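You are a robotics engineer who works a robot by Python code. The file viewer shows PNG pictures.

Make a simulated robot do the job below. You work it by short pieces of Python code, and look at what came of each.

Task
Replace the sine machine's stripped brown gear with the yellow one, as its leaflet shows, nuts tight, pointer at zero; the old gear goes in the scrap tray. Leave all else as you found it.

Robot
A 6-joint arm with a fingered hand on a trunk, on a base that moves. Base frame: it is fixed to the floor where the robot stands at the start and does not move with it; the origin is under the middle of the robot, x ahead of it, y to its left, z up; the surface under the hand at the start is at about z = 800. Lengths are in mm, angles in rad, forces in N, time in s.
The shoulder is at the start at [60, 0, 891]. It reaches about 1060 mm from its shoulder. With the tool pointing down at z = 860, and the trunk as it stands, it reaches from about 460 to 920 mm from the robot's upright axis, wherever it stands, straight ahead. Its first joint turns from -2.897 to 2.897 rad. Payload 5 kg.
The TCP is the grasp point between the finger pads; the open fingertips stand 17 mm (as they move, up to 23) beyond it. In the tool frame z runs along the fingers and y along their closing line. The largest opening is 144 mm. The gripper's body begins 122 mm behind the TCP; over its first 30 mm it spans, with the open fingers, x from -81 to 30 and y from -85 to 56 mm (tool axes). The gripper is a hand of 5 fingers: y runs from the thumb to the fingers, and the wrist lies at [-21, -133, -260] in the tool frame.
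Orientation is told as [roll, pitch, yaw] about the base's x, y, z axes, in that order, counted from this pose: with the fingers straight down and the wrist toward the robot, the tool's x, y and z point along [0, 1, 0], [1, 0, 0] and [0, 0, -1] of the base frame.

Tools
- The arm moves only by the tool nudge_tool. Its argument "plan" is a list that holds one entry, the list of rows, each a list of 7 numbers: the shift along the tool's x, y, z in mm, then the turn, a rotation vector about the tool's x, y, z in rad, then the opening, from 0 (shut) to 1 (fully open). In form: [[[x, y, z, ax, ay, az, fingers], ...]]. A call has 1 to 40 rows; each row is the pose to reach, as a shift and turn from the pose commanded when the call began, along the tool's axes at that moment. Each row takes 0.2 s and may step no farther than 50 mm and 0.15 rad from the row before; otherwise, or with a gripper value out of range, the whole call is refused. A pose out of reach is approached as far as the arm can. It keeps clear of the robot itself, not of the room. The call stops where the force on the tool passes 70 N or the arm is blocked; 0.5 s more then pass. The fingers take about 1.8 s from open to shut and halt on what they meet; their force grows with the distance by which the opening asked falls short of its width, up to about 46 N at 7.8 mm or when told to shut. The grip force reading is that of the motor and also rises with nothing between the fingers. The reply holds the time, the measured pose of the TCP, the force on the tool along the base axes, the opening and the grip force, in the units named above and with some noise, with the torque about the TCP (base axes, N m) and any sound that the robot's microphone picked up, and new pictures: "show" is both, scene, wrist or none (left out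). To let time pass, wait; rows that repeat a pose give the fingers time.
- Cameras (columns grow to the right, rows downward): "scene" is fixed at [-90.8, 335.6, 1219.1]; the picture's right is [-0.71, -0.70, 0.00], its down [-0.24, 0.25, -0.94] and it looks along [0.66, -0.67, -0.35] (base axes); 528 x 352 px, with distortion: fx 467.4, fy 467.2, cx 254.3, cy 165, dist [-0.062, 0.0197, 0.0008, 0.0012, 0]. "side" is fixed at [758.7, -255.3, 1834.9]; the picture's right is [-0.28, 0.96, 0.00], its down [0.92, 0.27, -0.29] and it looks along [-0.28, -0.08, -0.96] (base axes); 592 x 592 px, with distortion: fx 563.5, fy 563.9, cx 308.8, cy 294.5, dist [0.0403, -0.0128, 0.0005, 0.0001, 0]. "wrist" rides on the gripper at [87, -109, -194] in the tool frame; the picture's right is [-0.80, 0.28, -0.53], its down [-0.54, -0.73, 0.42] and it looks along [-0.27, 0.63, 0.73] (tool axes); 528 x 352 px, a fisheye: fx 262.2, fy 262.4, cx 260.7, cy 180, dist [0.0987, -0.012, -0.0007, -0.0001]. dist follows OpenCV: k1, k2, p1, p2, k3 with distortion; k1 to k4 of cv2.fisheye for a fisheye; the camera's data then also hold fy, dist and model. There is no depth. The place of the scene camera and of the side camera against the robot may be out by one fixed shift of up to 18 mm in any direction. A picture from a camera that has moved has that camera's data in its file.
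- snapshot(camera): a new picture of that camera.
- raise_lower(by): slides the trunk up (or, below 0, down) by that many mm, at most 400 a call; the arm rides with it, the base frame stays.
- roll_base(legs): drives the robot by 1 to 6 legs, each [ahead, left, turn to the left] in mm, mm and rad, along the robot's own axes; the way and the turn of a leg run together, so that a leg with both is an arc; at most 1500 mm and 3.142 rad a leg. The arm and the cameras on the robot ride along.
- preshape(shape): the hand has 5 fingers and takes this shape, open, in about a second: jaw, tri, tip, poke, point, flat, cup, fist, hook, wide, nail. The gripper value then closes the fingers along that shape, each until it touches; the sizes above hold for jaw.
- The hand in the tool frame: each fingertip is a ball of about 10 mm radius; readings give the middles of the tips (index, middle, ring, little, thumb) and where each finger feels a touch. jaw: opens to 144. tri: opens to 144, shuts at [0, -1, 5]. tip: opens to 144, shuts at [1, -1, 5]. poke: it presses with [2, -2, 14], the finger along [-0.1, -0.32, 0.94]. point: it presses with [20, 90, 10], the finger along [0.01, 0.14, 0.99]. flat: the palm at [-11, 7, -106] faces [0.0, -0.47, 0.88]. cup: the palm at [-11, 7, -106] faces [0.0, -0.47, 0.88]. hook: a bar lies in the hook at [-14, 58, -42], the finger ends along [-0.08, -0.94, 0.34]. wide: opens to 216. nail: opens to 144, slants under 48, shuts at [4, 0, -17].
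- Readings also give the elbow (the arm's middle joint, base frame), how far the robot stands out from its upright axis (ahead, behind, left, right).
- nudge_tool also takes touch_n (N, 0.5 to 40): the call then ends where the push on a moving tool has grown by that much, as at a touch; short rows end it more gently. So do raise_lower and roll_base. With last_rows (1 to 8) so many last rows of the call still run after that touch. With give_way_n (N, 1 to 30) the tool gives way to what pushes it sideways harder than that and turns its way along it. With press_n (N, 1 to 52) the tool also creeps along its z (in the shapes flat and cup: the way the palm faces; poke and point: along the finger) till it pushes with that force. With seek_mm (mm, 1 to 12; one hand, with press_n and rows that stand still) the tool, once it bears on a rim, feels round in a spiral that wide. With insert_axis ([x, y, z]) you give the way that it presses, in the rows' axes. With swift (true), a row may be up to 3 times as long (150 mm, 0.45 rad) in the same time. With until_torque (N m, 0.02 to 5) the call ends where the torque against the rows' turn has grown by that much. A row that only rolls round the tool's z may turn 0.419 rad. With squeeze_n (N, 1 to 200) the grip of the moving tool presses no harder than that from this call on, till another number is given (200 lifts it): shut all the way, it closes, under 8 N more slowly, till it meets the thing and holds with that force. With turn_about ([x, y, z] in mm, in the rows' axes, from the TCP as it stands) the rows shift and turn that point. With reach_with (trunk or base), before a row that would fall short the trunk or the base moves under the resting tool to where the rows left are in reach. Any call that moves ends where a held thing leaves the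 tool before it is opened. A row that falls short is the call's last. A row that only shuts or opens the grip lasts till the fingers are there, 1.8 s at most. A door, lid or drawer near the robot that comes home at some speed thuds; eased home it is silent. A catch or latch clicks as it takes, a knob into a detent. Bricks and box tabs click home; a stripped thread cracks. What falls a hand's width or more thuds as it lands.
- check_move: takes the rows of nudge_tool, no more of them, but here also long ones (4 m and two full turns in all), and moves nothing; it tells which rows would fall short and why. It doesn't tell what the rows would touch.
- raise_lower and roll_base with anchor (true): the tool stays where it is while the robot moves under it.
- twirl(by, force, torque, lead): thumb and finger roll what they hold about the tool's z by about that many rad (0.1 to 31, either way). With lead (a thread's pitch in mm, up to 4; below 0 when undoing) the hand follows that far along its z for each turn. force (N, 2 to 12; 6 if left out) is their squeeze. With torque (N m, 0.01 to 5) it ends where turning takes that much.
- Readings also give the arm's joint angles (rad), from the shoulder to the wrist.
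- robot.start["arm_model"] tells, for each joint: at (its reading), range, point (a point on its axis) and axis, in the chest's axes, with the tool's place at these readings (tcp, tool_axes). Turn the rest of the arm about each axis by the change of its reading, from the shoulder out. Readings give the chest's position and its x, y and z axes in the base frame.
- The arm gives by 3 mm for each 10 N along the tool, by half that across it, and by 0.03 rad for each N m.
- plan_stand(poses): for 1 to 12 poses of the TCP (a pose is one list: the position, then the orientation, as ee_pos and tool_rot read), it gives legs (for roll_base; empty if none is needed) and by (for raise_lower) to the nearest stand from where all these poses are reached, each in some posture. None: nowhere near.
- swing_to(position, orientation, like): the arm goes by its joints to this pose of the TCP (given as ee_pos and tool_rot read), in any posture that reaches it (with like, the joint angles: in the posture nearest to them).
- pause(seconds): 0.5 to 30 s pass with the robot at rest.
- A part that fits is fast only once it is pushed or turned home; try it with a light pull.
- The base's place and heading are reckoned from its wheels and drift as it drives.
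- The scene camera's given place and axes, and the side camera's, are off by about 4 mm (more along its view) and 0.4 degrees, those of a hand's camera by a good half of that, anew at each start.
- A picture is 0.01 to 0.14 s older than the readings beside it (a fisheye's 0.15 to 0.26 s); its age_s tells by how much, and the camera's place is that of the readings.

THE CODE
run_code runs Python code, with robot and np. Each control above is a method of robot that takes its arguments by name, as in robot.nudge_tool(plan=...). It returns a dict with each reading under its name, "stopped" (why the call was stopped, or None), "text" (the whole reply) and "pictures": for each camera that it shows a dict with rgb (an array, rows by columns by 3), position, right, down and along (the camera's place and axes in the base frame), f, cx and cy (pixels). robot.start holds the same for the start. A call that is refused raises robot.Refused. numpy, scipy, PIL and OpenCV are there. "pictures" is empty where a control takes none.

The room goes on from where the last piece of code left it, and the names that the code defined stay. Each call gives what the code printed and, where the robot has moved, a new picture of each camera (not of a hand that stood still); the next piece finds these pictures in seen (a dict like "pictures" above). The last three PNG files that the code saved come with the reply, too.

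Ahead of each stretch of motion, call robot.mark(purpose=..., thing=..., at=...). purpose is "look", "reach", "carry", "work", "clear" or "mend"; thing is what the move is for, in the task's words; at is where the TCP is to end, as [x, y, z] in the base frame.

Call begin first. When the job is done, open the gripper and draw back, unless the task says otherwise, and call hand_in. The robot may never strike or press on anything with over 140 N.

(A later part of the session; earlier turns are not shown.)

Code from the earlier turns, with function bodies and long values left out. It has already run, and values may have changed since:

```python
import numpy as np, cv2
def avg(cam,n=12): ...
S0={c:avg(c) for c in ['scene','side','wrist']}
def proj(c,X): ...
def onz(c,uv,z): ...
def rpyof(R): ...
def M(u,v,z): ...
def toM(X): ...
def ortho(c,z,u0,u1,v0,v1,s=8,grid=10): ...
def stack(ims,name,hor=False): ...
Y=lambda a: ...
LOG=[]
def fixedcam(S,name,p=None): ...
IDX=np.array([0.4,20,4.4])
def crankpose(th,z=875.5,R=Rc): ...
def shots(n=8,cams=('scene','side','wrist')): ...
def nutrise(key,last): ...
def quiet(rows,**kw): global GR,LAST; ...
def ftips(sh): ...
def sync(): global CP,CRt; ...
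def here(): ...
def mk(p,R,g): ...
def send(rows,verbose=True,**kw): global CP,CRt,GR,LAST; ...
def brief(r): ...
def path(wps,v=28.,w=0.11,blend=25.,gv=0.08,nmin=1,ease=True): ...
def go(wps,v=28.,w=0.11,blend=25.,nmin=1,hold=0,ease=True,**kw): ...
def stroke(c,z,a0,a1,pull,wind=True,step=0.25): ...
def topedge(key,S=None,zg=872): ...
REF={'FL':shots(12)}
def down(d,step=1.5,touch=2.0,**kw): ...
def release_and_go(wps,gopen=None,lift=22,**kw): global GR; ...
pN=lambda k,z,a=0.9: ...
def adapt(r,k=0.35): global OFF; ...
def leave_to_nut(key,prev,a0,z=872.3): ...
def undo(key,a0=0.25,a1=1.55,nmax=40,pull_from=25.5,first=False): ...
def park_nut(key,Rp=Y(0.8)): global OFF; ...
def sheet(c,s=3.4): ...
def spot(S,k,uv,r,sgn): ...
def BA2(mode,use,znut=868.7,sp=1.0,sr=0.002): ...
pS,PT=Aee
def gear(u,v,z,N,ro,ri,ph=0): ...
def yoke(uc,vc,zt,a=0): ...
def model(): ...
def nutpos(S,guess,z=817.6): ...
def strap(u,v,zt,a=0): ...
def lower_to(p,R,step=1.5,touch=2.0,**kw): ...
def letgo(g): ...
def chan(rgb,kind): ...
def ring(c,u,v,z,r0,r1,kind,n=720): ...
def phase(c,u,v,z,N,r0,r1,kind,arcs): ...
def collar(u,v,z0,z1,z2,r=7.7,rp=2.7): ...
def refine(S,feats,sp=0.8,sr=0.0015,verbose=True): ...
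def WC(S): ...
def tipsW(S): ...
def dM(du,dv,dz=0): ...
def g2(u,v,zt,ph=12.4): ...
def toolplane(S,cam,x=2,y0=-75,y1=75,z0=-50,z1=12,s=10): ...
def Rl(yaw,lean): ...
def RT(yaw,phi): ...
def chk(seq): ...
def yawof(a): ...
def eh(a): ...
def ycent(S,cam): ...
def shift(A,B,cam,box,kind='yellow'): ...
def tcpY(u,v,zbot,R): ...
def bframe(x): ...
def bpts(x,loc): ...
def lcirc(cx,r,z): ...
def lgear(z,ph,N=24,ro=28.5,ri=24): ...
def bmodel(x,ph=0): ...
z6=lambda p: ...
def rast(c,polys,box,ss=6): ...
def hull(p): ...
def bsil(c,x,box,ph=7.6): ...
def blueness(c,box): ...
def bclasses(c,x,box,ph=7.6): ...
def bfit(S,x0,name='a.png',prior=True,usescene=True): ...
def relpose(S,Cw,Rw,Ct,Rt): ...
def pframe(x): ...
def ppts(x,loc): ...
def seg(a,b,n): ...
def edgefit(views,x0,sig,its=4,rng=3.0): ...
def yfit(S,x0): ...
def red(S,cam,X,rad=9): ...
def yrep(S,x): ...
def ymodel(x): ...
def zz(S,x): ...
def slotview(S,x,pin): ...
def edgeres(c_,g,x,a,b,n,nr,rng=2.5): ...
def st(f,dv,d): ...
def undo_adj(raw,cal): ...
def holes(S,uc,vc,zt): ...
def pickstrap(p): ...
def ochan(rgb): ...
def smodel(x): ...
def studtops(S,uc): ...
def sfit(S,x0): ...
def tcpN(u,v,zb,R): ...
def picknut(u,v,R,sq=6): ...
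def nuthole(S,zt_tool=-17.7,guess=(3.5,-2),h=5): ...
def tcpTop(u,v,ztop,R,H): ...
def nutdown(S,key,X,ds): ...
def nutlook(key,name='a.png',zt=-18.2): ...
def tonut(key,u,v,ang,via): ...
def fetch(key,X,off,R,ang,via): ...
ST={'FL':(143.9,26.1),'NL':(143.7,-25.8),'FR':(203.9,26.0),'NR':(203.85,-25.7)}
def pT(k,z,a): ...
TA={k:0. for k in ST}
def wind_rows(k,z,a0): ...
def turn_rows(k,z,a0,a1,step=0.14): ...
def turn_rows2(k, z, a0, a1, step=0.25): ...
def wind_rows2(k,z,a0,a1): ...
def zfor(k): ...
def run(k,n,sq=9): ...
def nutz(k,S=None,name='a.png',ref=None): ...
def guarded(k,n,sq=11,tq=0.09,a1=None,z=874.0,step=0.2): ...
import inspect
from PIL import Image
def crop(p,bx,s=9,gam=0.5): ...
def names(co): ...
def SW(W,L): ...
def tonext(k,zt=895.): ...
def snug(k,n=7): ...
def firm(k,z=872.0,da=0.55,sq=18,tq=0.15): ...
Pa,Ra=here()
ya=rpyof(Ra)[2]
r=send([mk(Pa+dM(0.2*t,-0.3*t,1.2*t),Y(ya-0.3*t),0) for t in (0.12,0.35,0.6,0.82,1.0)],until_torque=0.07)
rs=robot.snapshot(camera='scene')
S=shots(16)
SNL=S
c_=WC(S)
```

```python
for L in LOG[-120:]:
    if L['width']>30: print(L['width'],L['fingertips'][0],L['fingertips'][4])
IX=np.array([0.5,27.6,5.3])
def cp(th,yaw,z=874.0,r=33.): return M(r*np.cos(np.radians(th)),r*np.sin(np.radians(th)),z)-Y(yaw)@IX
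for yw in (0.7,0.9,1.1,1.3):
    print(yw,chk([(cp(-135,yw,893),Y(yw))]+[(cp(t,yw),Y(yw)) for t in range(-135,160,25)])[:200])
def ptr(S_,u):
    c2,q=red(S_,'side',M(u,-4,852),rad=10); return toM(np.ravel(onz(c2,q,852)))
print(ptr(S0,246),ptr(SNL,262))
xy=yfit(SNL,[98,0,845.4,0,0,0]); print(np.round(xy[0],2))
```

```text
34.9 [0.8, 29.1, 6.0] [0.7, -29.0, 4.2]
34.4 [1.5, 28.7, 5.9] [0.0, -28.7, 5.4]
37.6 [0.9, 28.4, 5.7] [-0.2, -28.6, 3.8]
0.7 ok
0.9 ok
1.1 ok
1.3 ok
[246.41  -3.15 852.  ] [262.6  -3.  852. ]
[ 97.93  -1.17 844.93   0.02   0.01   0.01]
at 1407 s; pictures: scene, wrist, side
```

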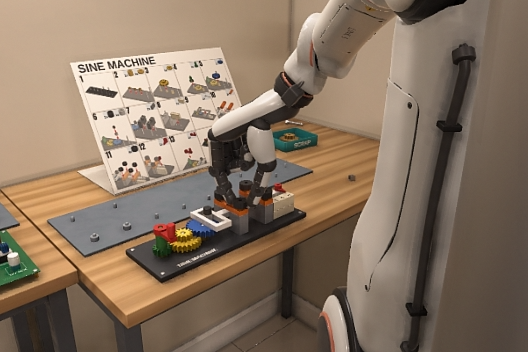

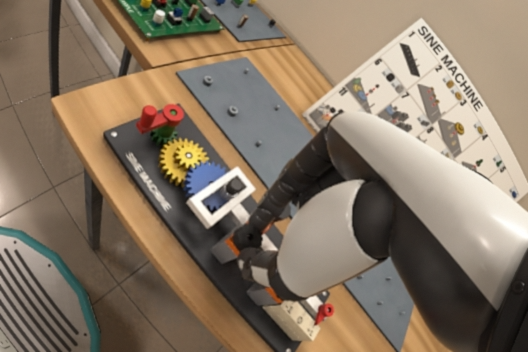

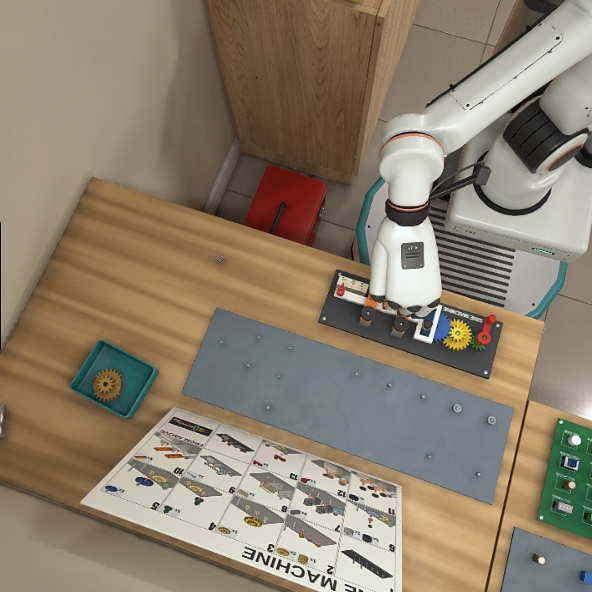

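```python
IX=np.array([1.0,28.7,5.9]); YW=0.9
Pa,Ra=here(); ya=rpyof(Ra)[2]; pe=cp(-134,YW); ov=cp(-137,YW); ov[2]=901
robot.mark(purpose='reach',thing='crank knob',at=pe.tolist())
rr=path([(np.array([Pa[0],Pa[1],899.]),Y(ya+0.06),0.26,11),(ov,Y(YW),0.26),(pe,Y(YW),0.26,10)],26.,0.11,9.)
rr=[list(x[:6])+[max(x[6],0.225)] for x in rr]
r=send([mk(Pa,Ra,0.225)]+rr,squeeze_n=9)
S=shots(8); refine(S,['scrFL','scrNL','axle2','pegA','pegB','peg3'])
print(toM(S['Pr']+S['Rr']@np.array(r['fingertips'][0])),ptr(S,262))
```

```text
t1411.0 M[1.4, -40.8, 880.7] rpy[0.003, 0.004, 0.899] off[-1.2, 0.1, 0.9] F[-0.2, -0.3, 0.5] T[0.01, 0.02, -0.04] w37.6 g0.1   
refined [  0.87 -40.38 880.88] vs ee [-0.52  0.44  0.18] {'scrFL': [0.2, 0.1], 'scrNL': [-0.1, -0.2]}
[-21.83 -24.36 876.35] [262.71  -2.93 852.  ]
at 1411 s; pictures: scene, wrist, side
```

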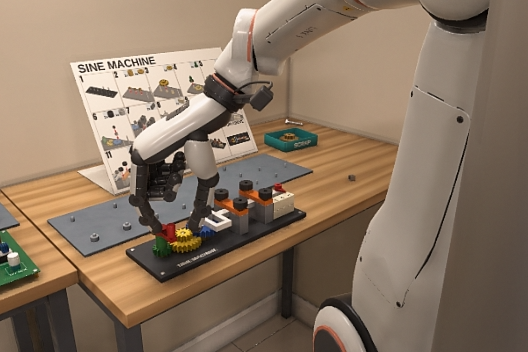

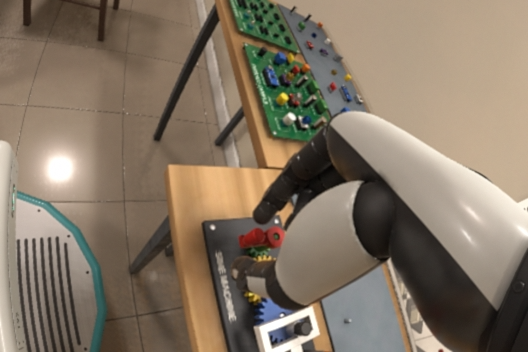

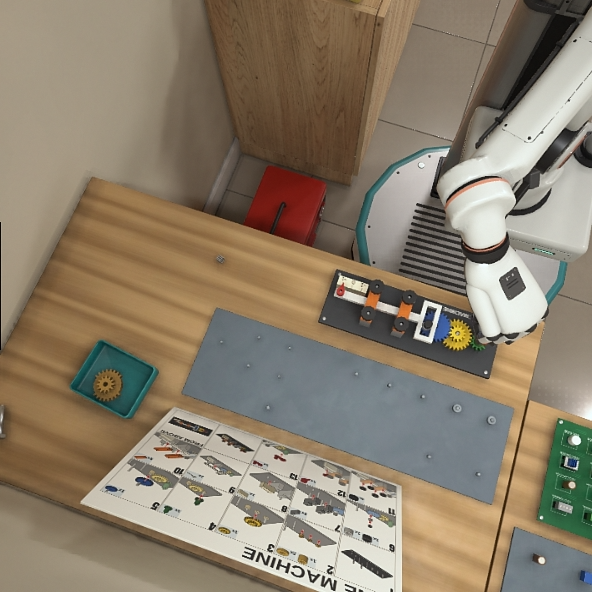

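```python
robot.mark(purpose='work',thing='crank',at=cp(130,YW,873).tolist())
ths=[-129,-119]+list(np.linspace(-119,118,17)[1:])+[126,130]
r=send([mk(cp(t,YW,873.0),Y(YW),0.26) for t in ths],touch_n=6)
S=shots(10); refine(S,['scrFL','scrNL','axle2','pegA','pegB','peg3']); SC1=S
print(toM(S['Pr']+S['Rr']@IX),ptr(S,247),r['touch'])
stack([ortho(fixedcam(S0,'side'),845,205,290,-40,30,9),ortho(fixedcam(S,'side'),845,205,290,-40,30,9)],'b.png',True)
ortho(WC(S),860,-60,130,-60,60,7).save('a.png')
```

```text
t1418.0 M[3.4, 9.2, 879.4] rpy[0.001, 0.002, 0.899] off[-0.2, -0.2, 0.6] F[0.3, 0.0, 0.0] T[-0.06, -0.02, 0.0] w37.8 g0.2   
refined [  2.42   8.44 879.51] vs ee [-0.93 -0.78  0.11] {'scrFL': [0.1, 0.2], 'scrNL': [-0.1, -0.2], 'axle2': [-0.1, -0.1]}
Traceback (most recent call last):
  File "code170", line 5, in <module>
    print(toM(S['Pr']+S['Rr']@IX),ptr(S,247),r['touch'])
                                             ~^^^^^^^^^
KeyError: 'touch'
at 1418 s; pictures: scene, wrist, side
```

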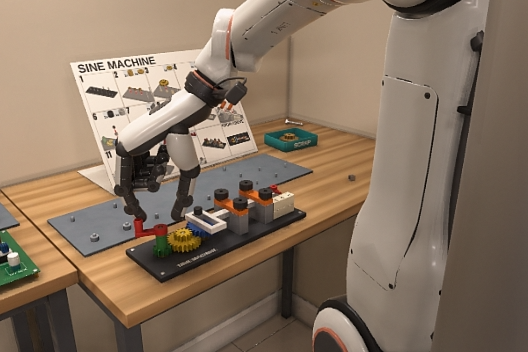

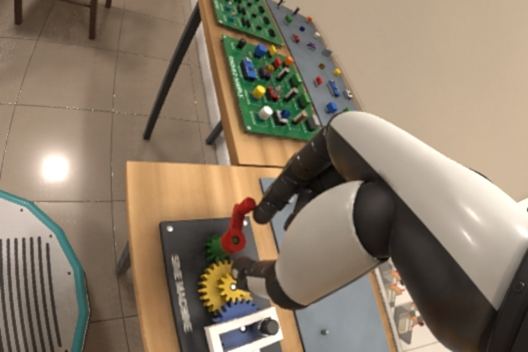

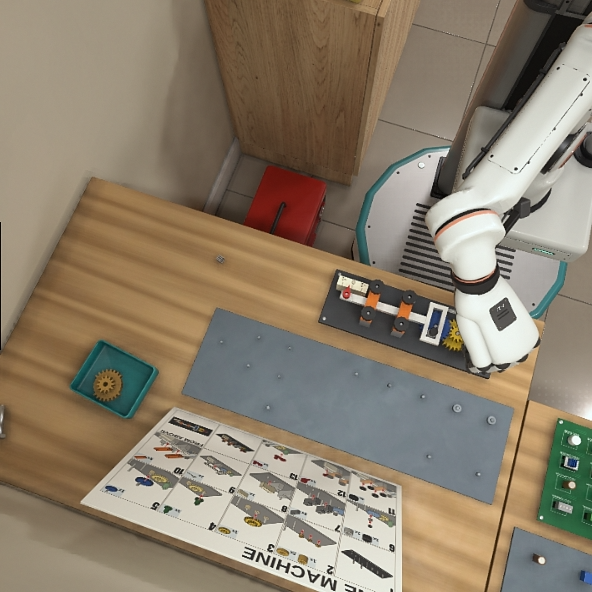

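```python
print(toM(S['Pr']+S['Rr']@IX),ptr(S,247),ptr(S0,247))
stack([ortho(fixedcam(S0,'side'),845,205,290,-40,30,9),ortho(fixedcam(S,'side'),845,205,290,-40,30,9)],'b.png',True)
stack([ortho(WC(S),876.7,-60,30,-45,45,8),ortho(WC(S),845.4,40,130,-45,45,8)],'a.png',True)
print(np.round(yfit(S,[83,0,845.4,0,0,0])[0],2))
```

```text
[-21.41  24.44 873.54] [251.18  -2.46 852.  ] [246.41  -3.15 852.  ]
[ 86.44  -2.25 845.38   0.03  -0.01   0.01]
at 1418 s; pictures: b.png, a.png
```

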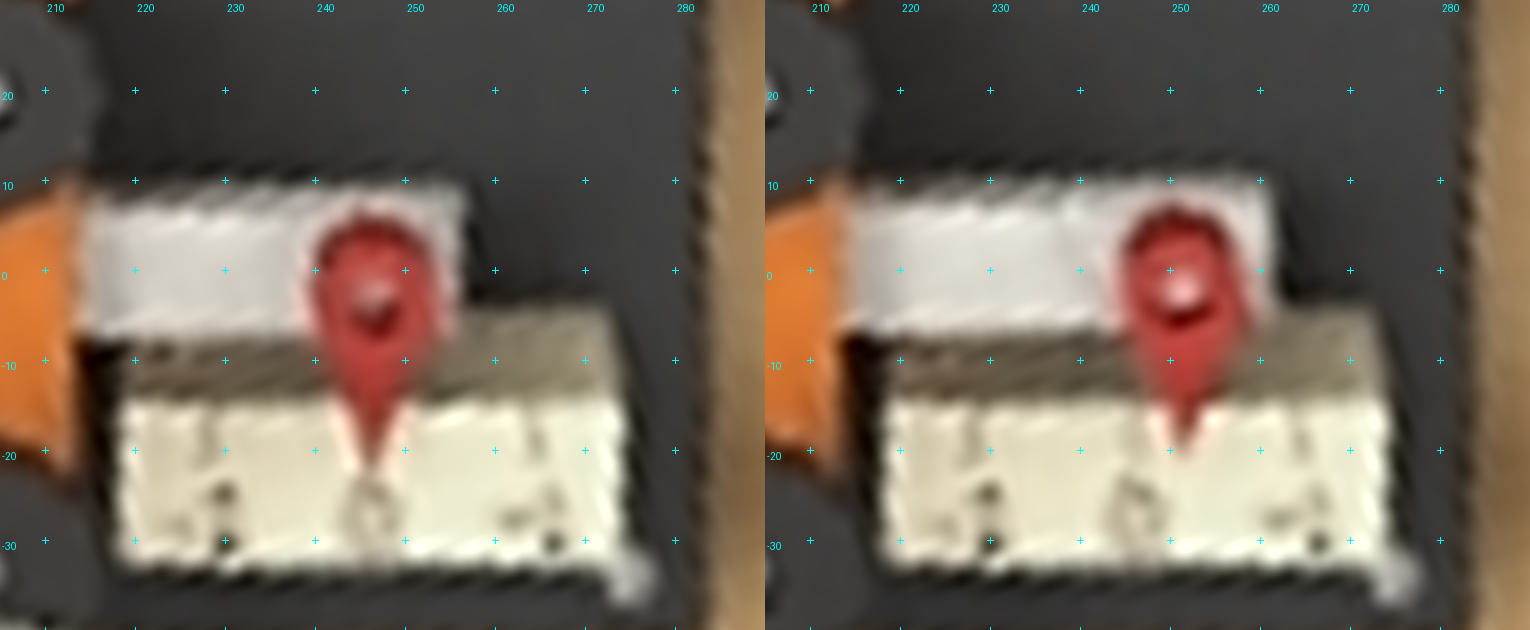

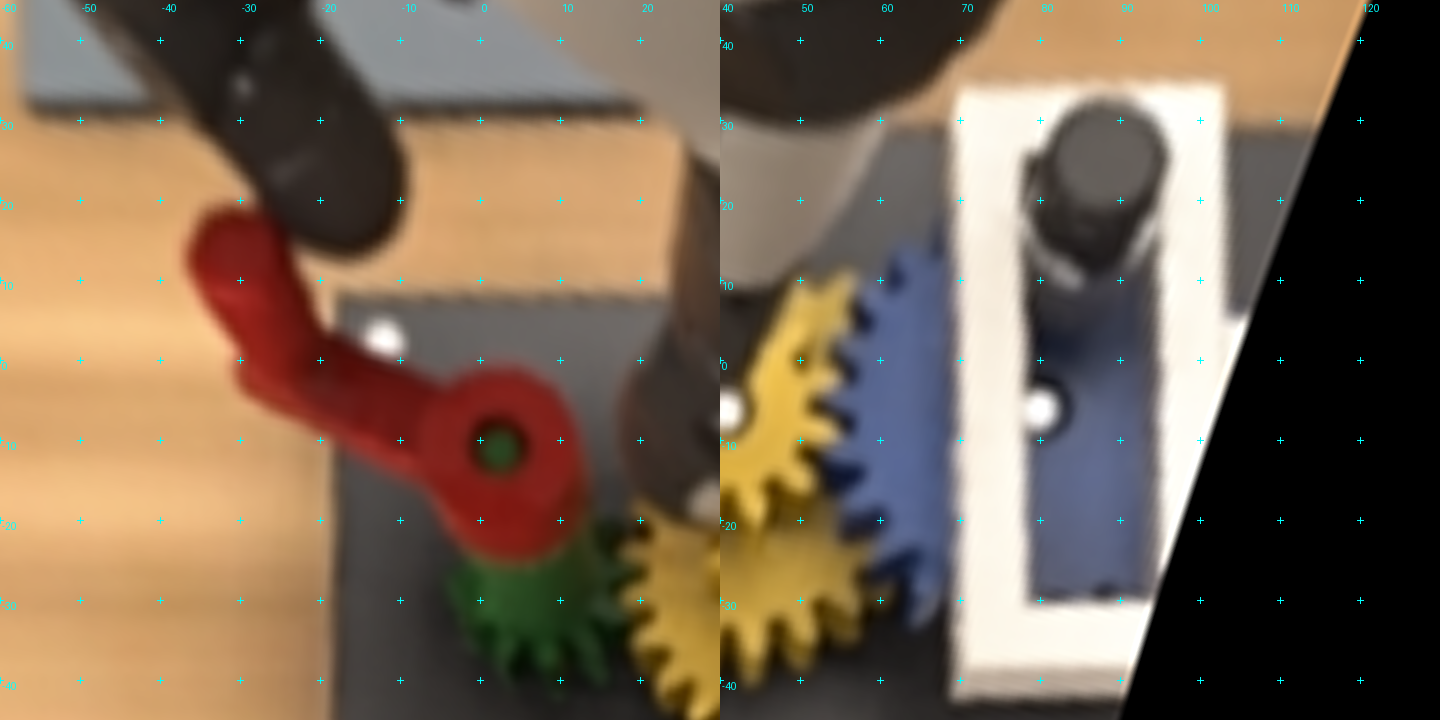

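```python
def capim(S_,cam):
    c2=dict(WC(S_) if cam=='wrist' else fixedcam(S_,cam)); c2['rgb']=(np.clip(c2['rgb']/255.,0,1)**0.7*255).astype(np.uint8)
    return ortho(c2,858.5,65,115,-10,35,10,grid=5)
stack([capim(S0,'side'),capim(SNL,'side'),capim(S,'side')],'a.png',True)
stack([capim(S0,'wrist') if 'P' in S0 else capim(S0,'scene'),capim(SNL,'wrist'),capim(S,'wrist')],'b.png',True)
```

```text
at 1418 s; pictures: a.png, b.png
```

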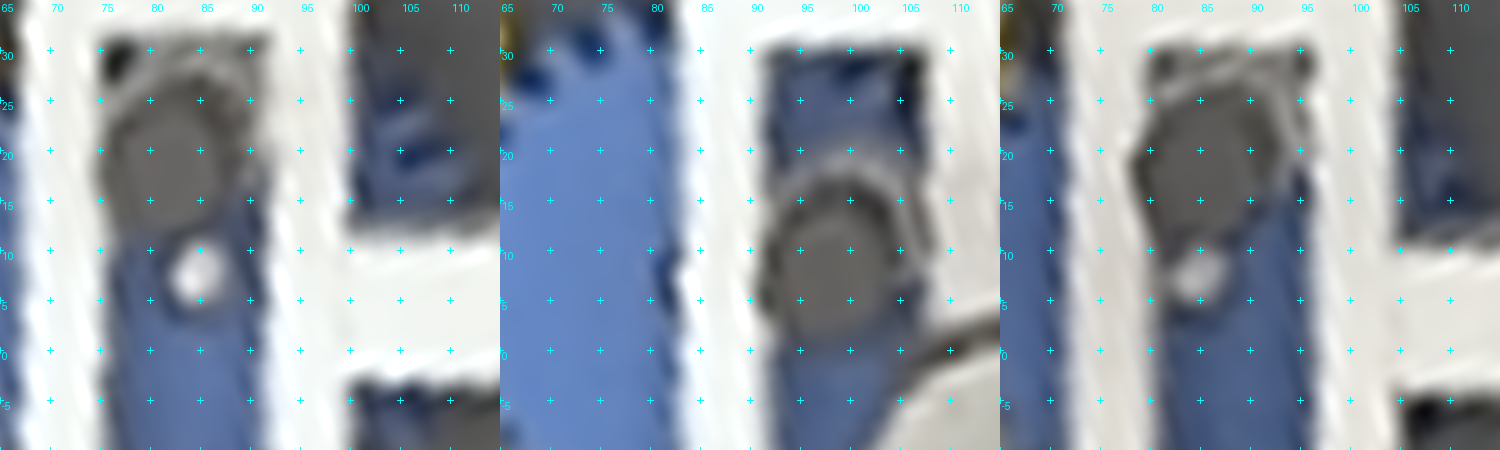

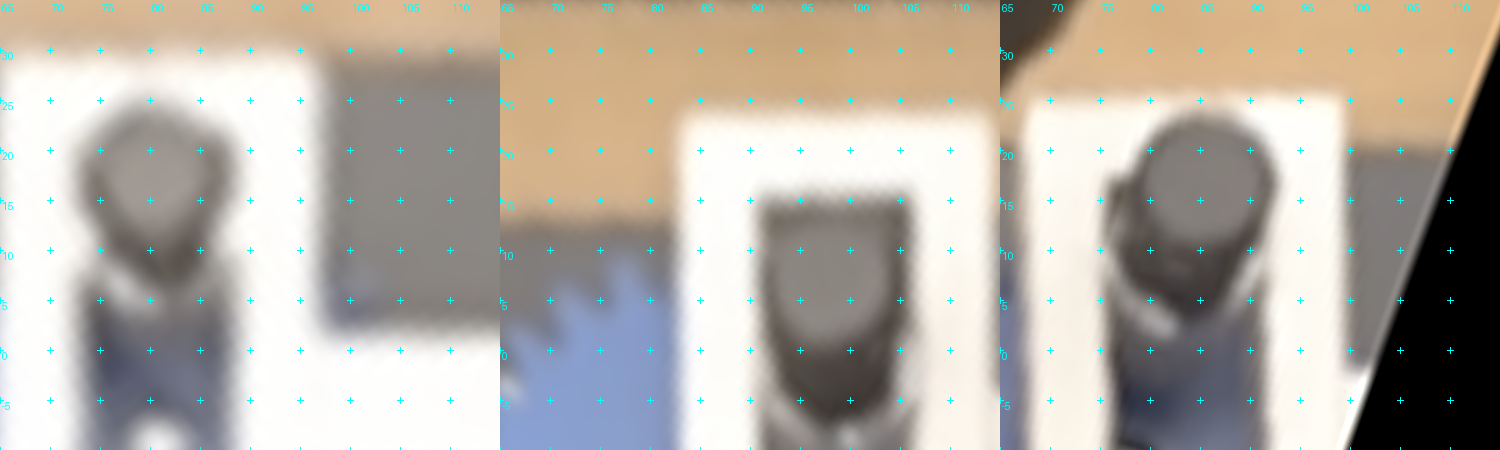

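```python
robot.mark(purpose='work',thing='crank',at=cp(190,YW,873).tolist())
r=send([mk(cp(t,YW,873.0),Y(YW),0.26) for t in (135,146,159,171,181,187,190)],touch_n=6)
S=shots(10); S['side']=avg('side',12); refine(S,['scrFL','scrNL','axle2','pegA','pegB','peg3']); SC2=S
print(toM(S['Pr']+S['Rr']@IX),ptr(S,247),ptr(S0,247))
stack([ortho(fixedcam(S0,'side'),845,205,290,-40,30,9),ortho(fixedcam(S,'side'),845,205,290,-40,30,9)],'b.png',True)
print(np.round(yfit(S,[82,0,845.4,0,0,0])[0],2))
```

```text
t1420.0 M[-7.0, -21.0, 879.6] rpy[0.0, 0.003, 0.901] off[0.6, -1.2, 0.8] F[-0.2, 0.4, -0.4] T[0.02, -0.03, -0.01] w37.8 g0.0   
refined [ -8.79 -21.01 880.03] vs ee [-1.78 -0.04  0.43] {'scrFL': [0.0, 0.2], 'scrNL': [0.0, -0.5]}
[-32.64  -5.04 874.06] [246.28  -2.09 852.  ] [246.41  -3.15 852.  ]
[ 82.42  -1.83 845.41   0.03   0.03   0.01]
at 1420 s; pictures: scene, wrist, side, b.png
```

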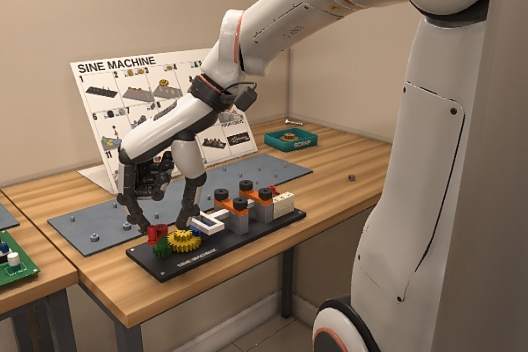

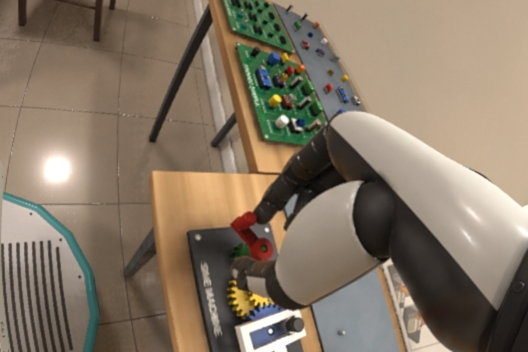

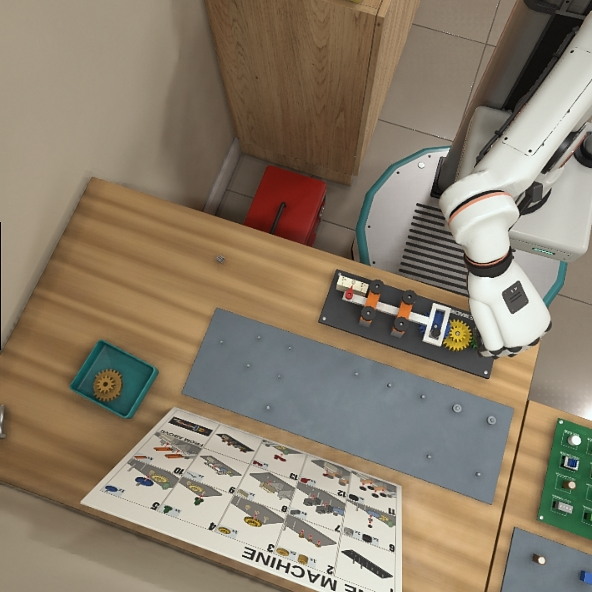

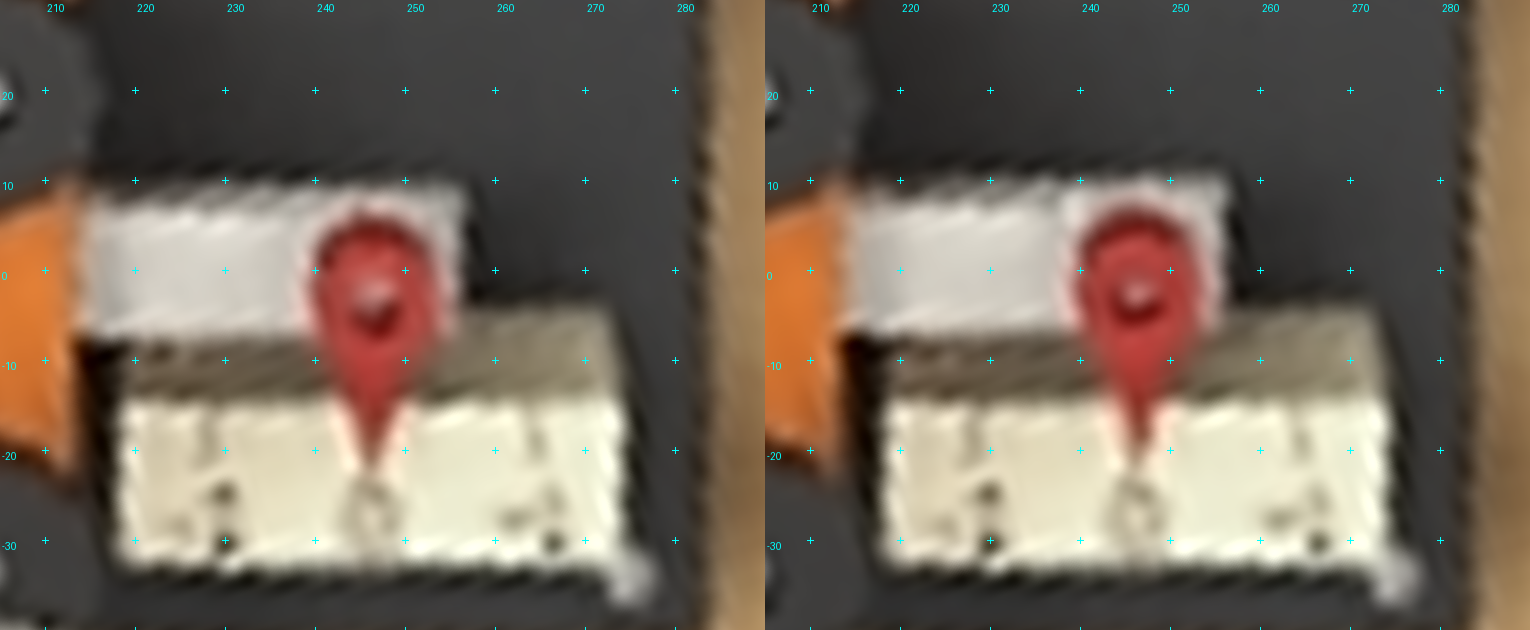

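```python
pe=M(70,-30,1000)
robot.mark(purpose='clear',thing='crank',at=pe.tolist())
r=go([(cp(183,YW,880),Y(YW),0.27,7),(cp(181,YW,908),Y(YW),0.36,16),(pe,Y(0.6),1.0)],v=22.,blend=12.)
S=shots(16); S['side']=avg('side',12); S['scene']=avg('scene',12); refine(S,['scrFL','scrNL','axle2','pegA','pegB','peg3']); SF=S
print(ptr(S,247),ptr(S0,247))
def big(c,s): return Image.fromarray(c['rgb']).resize((c['rgb'].shape[1]*s,c['rgb'].shape[0]*s),Image.BICUBIC)
def cr(c,bx,s,g=0.75): return crop(c,bx,s,g)
stack([cr(S0['scene'],(120,170,320,290),7),cr(S['scene'],(120,170,320,290),7)],'a.png',False)
stack([ortho(fixedcam(S0,'side'),845,-50,300,-60,60,4,grid=0),ortho(fixedcam(S,'side'),845,-50,300,-60,60,4,grid=0)],'b.png',False)
big(S['wrist'],3).save('c.png')
```

```text
t1423.0 M[69.7, -29.4, 999.2] rpy[0.001, 0.0, 0.605] off[0.5, 0.7, -0.7] F[-0.8, -0.7, 0.0] T[-0.02, -0.02, 0.0] w125.9 g0.1   
refined [ 69.84 -29.93 999.03] vs ee [ 0.1  -0.49 -0.17] {'scrFL': [0.2, -0.0], 'scrNL': [-0.3, -0.1], 'axle2': [0.1, -0.2], 'pegA': [0.1, 0.0], 'pegB': [0.1, 0.1], 'peg3': [-0.2, 0.2]}
[246.25  -1.98 852.  ] [246.41  -3.15 852.  ]
at 1435 s; pictures: scene, wrist, side, a.png, b.png, c.png
```

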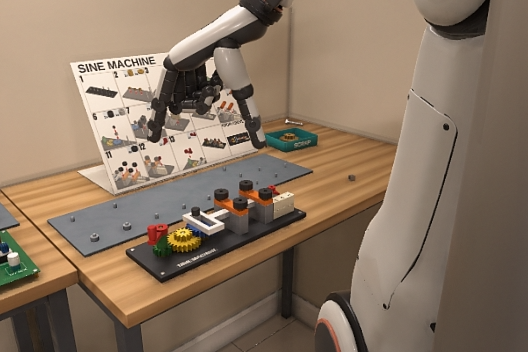

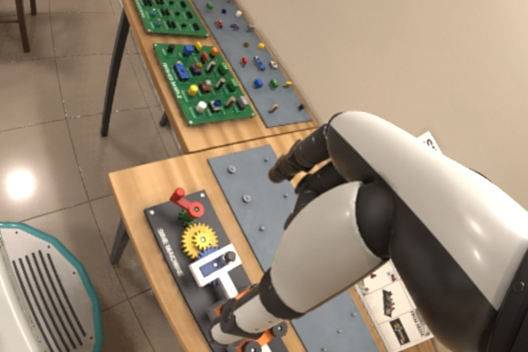

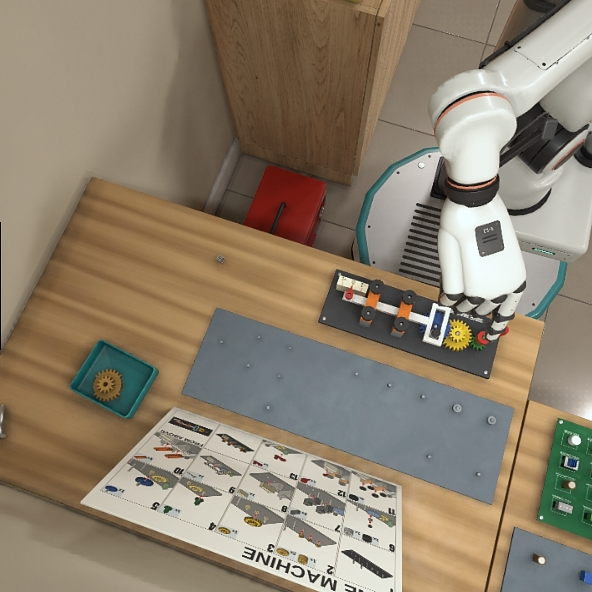

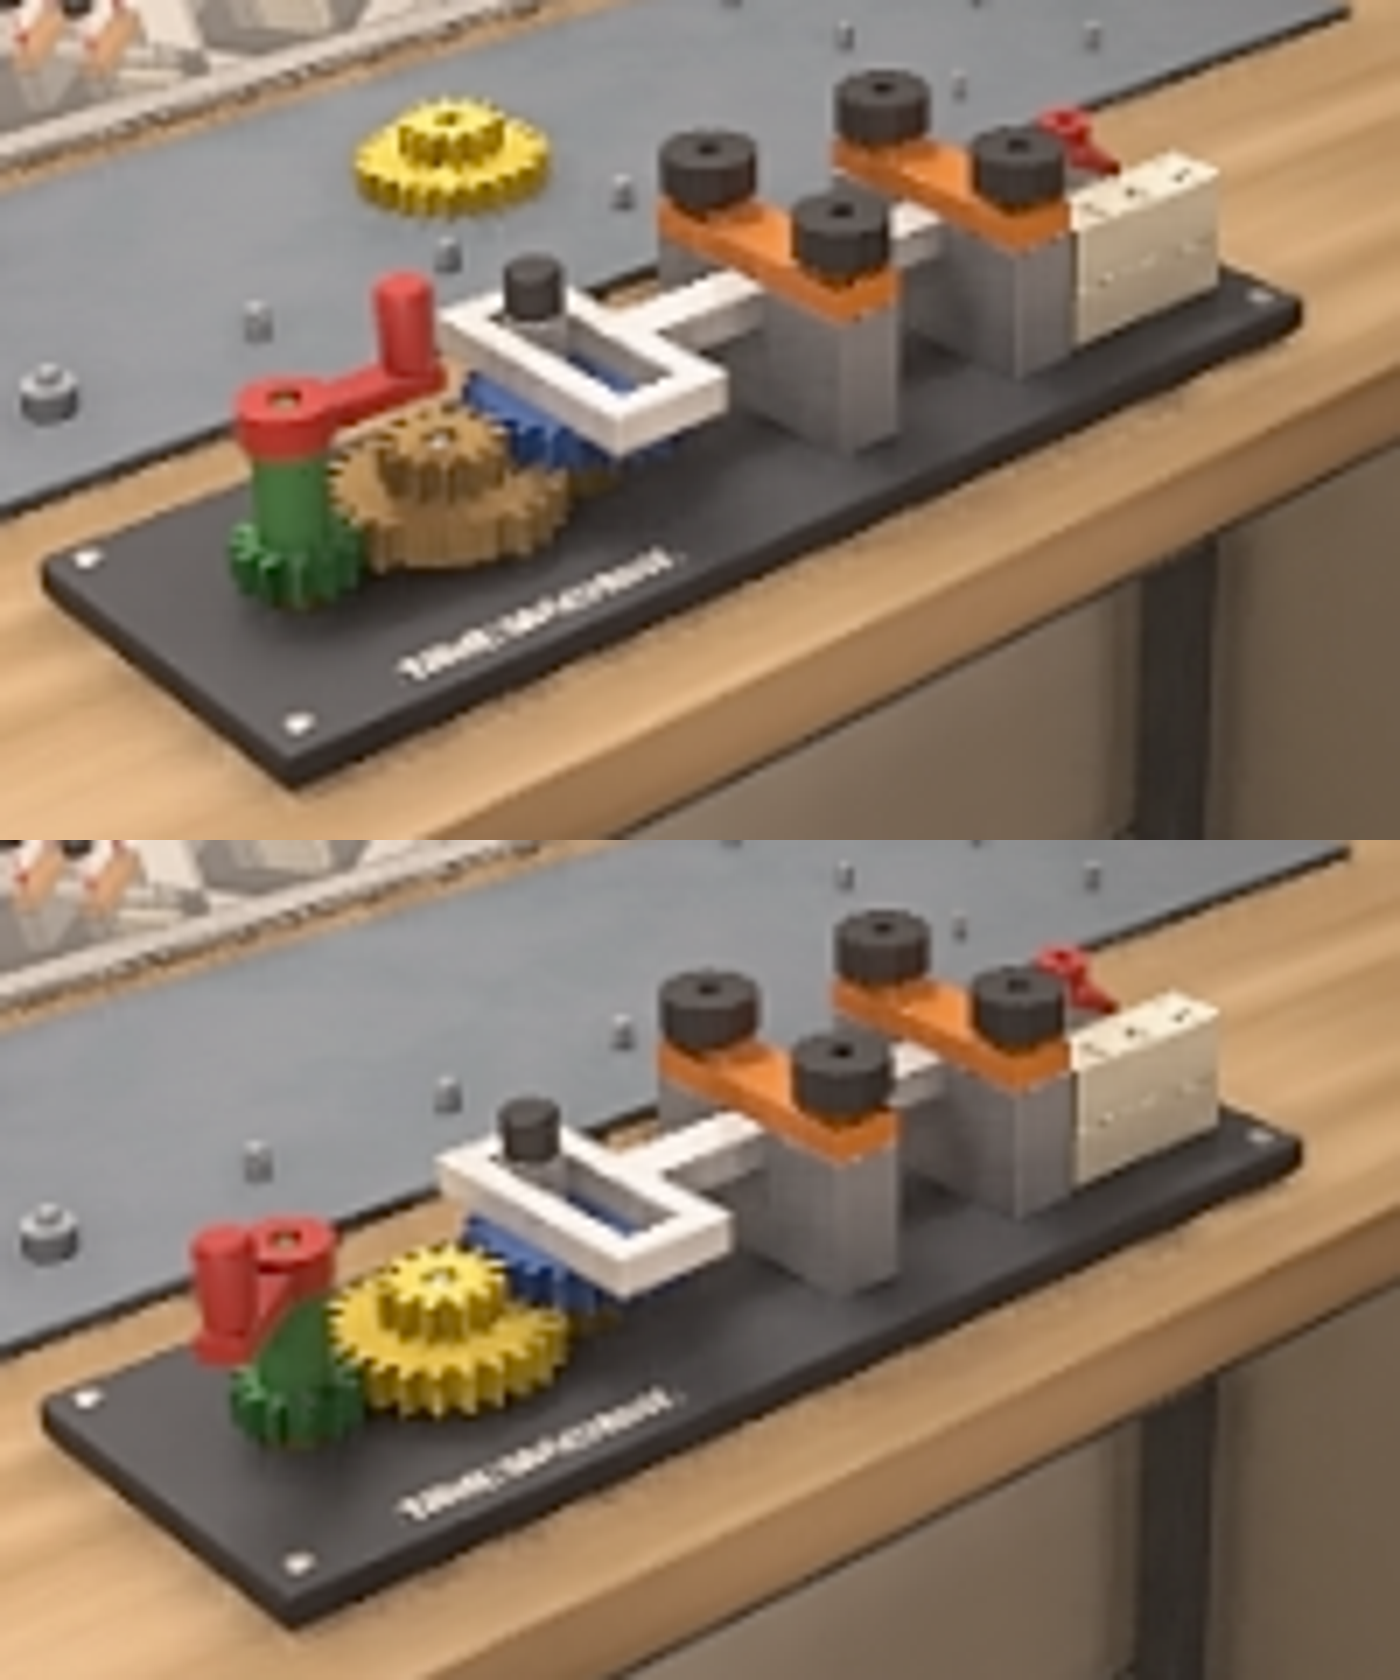

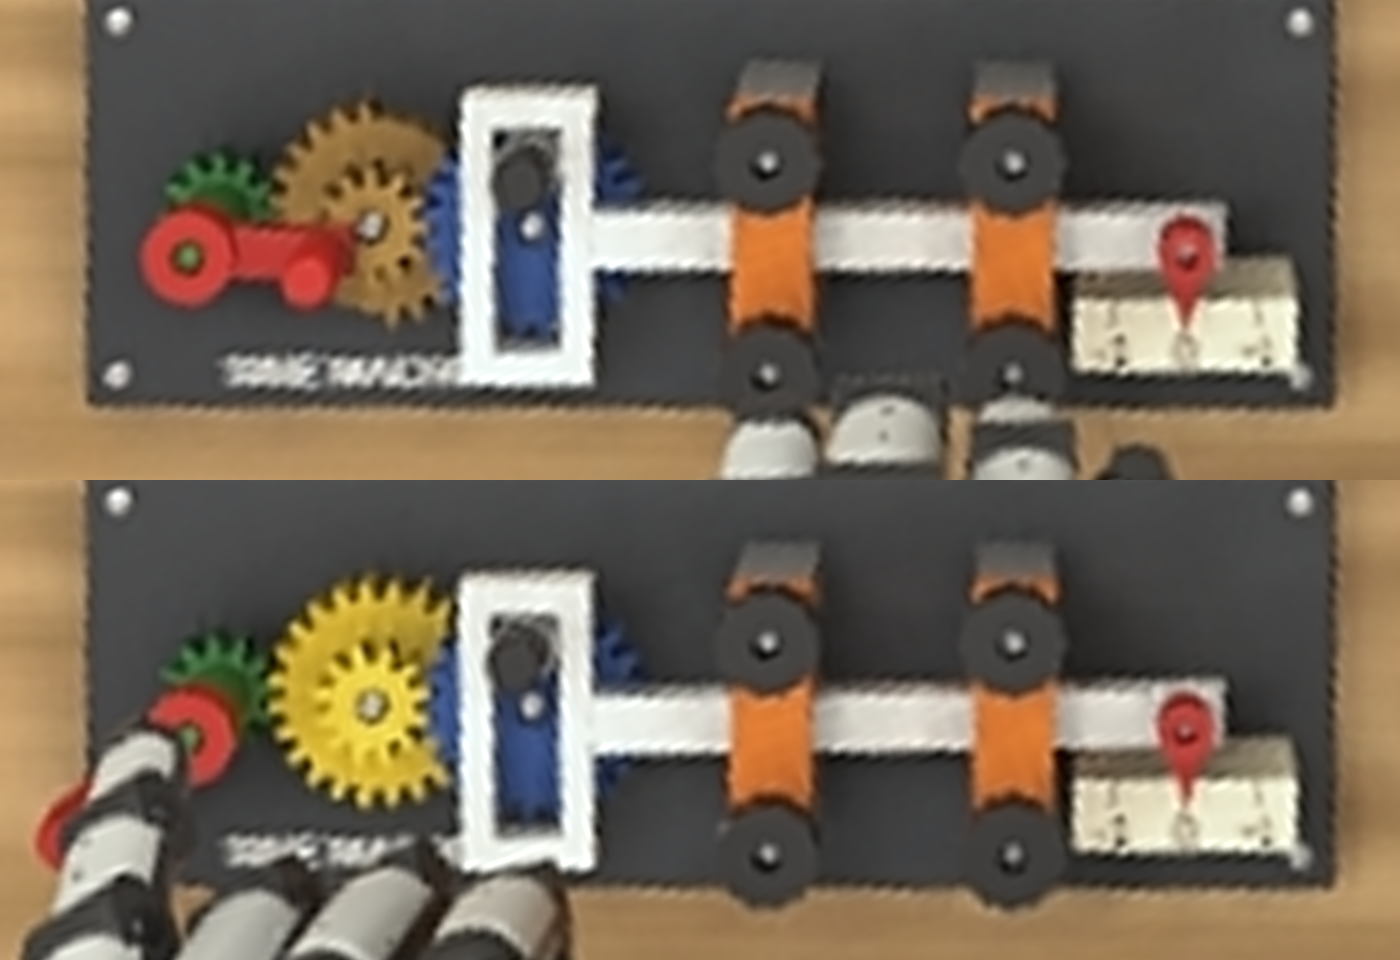

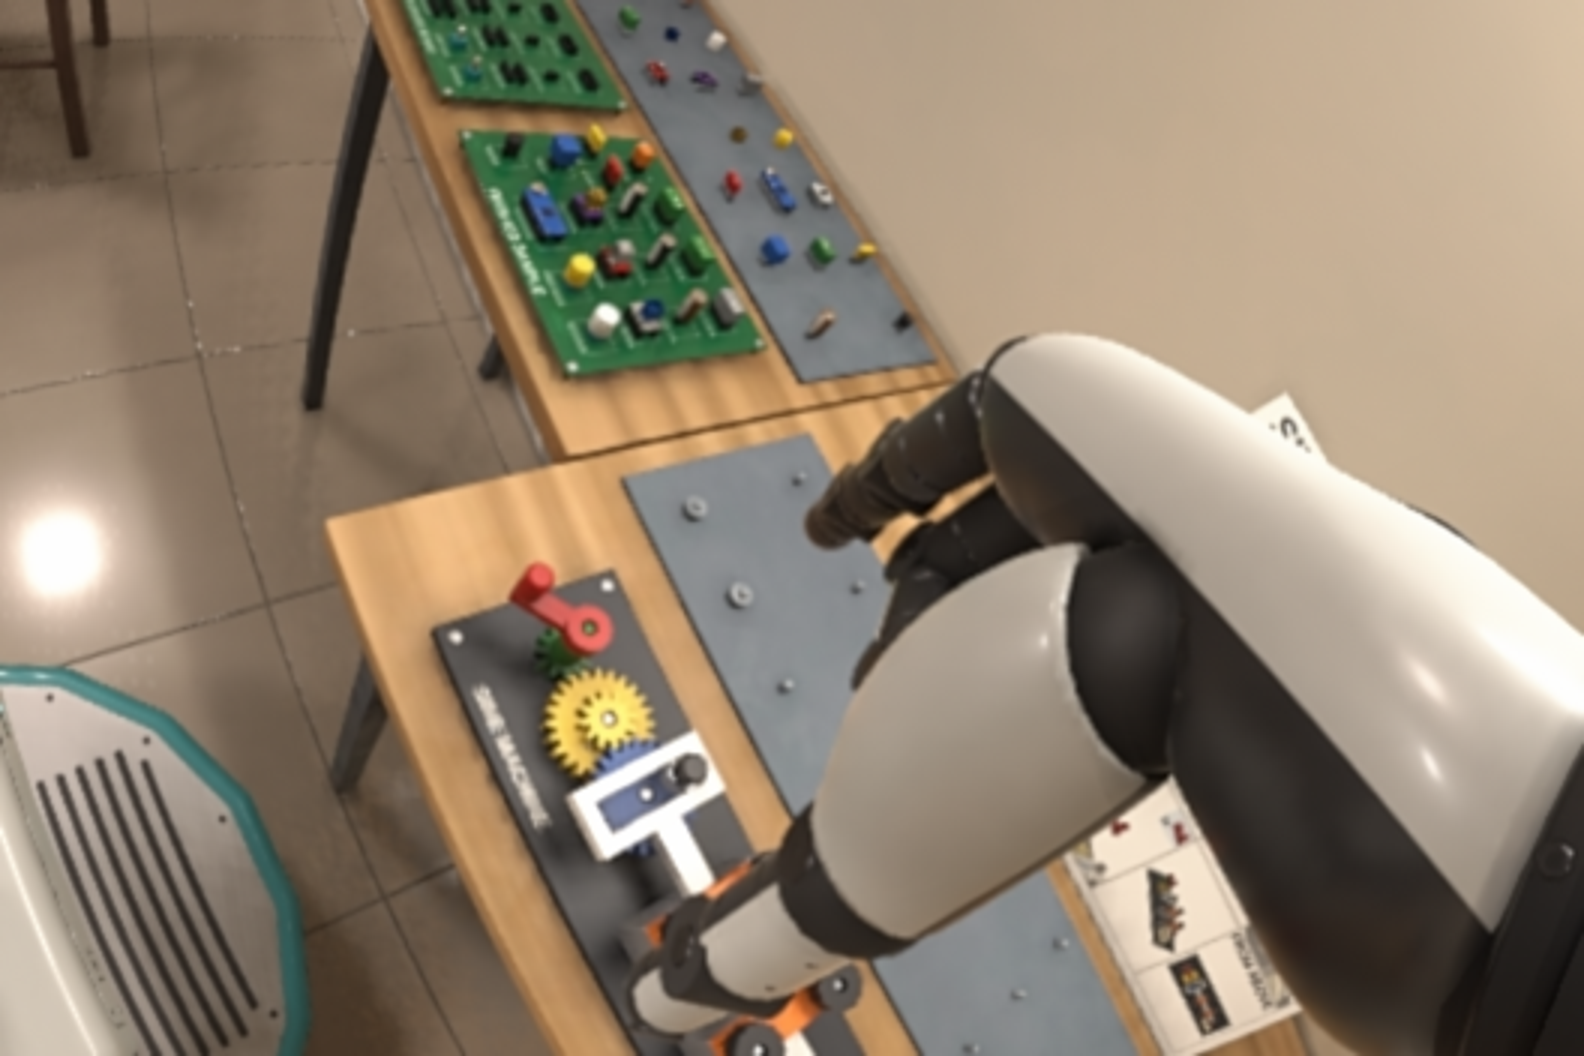

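```python
stack([cr(S0['side'],(0,160,592,560),2,0.9),cr(S['side'],(0,160,592,560),2,0.9)],'a.png',False)
stack([cr(S0['side'],(55,325,175,430),6,0.9),cr(S['side'],(55,325,175,430),6,0.9)],'b.png',True)
g0=cv2.cvtColor(S0['scene']['rgb'],cv2.COLOR_RGB2GRAY).astype(np.float32); g1=cv2.cvtColor(S['scene']['rgb'],cv2.COLOR_RGB2GRAY).astype(np.float32)
cs_=fixedcam(S,'scene')
def shift(X,hw,hh):
    uv=proj(cs_,X)[0]; yy,xx=np.mgrid[-hh:hh+1,-hw:hw+1].astype(np.float32); x0,y0=np.round(uv)
    a=cv2.remap(g0,xx+np.float32(x0),yy+np.float32(y0),cv2.INTER_CUBIC).ravel()
    best=None
    for dy in np.arange(-1.5,1.51,0.05):
        for dx in np.arange(-1,1.01,0.1):
            b=cv2.remap(g1,xx+np.float32(x0+dx),yy+np.float32(y0+dy),cv2.INTER_CUBIC).ravel(); cc_=np.corrcoef(a,b)[0,1]
            if best is None or cc_>best[0]: best=(cc_,dx,dy)
    mm=1/abs((proj(cs_,X+[0,0,1])[0]-uv)[1]); return 'corr %.3f dx %.2f dz %.2f mm'%(best[0],best[1]*mm,-best[2]*mm)
for k_ in ST: print(k_,shift(M(*ST[k_],868.7),5,4))
for n_,X in (('scale',M(246,-25,845)),('screw',PT['scrNL']),('cap',M(81.7,17.6,858)),('pointer',M(246,0,855)),('axle2',PT['axle2'])): print(n_,shift(np.array(X,float),4,4))
```

```text
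FL corr 0.991 dx -0.00 dz -0.00 mm
NL corr 0.988 dx 0.19 dz -0.00 mm
FR corr 0.999 dx -0.00 dz -0.00 mm
NR corr 0.993 dx -0.00 dz -0.00 mm
scale corr 0.989 dx -0.21 dz 0.10 mm
screw corr 0.991 dx -0.00 dz -0.09 mm
cap corr 0.970 dx -1.13 dz -0.19 mm
pointer corr 0.976 dx -0.62 dz 0.10 mm
axle2 corr 0.535 dx 1.86 dz -0.93 mm
at 1435 s; pictures: a.png, b.png
```

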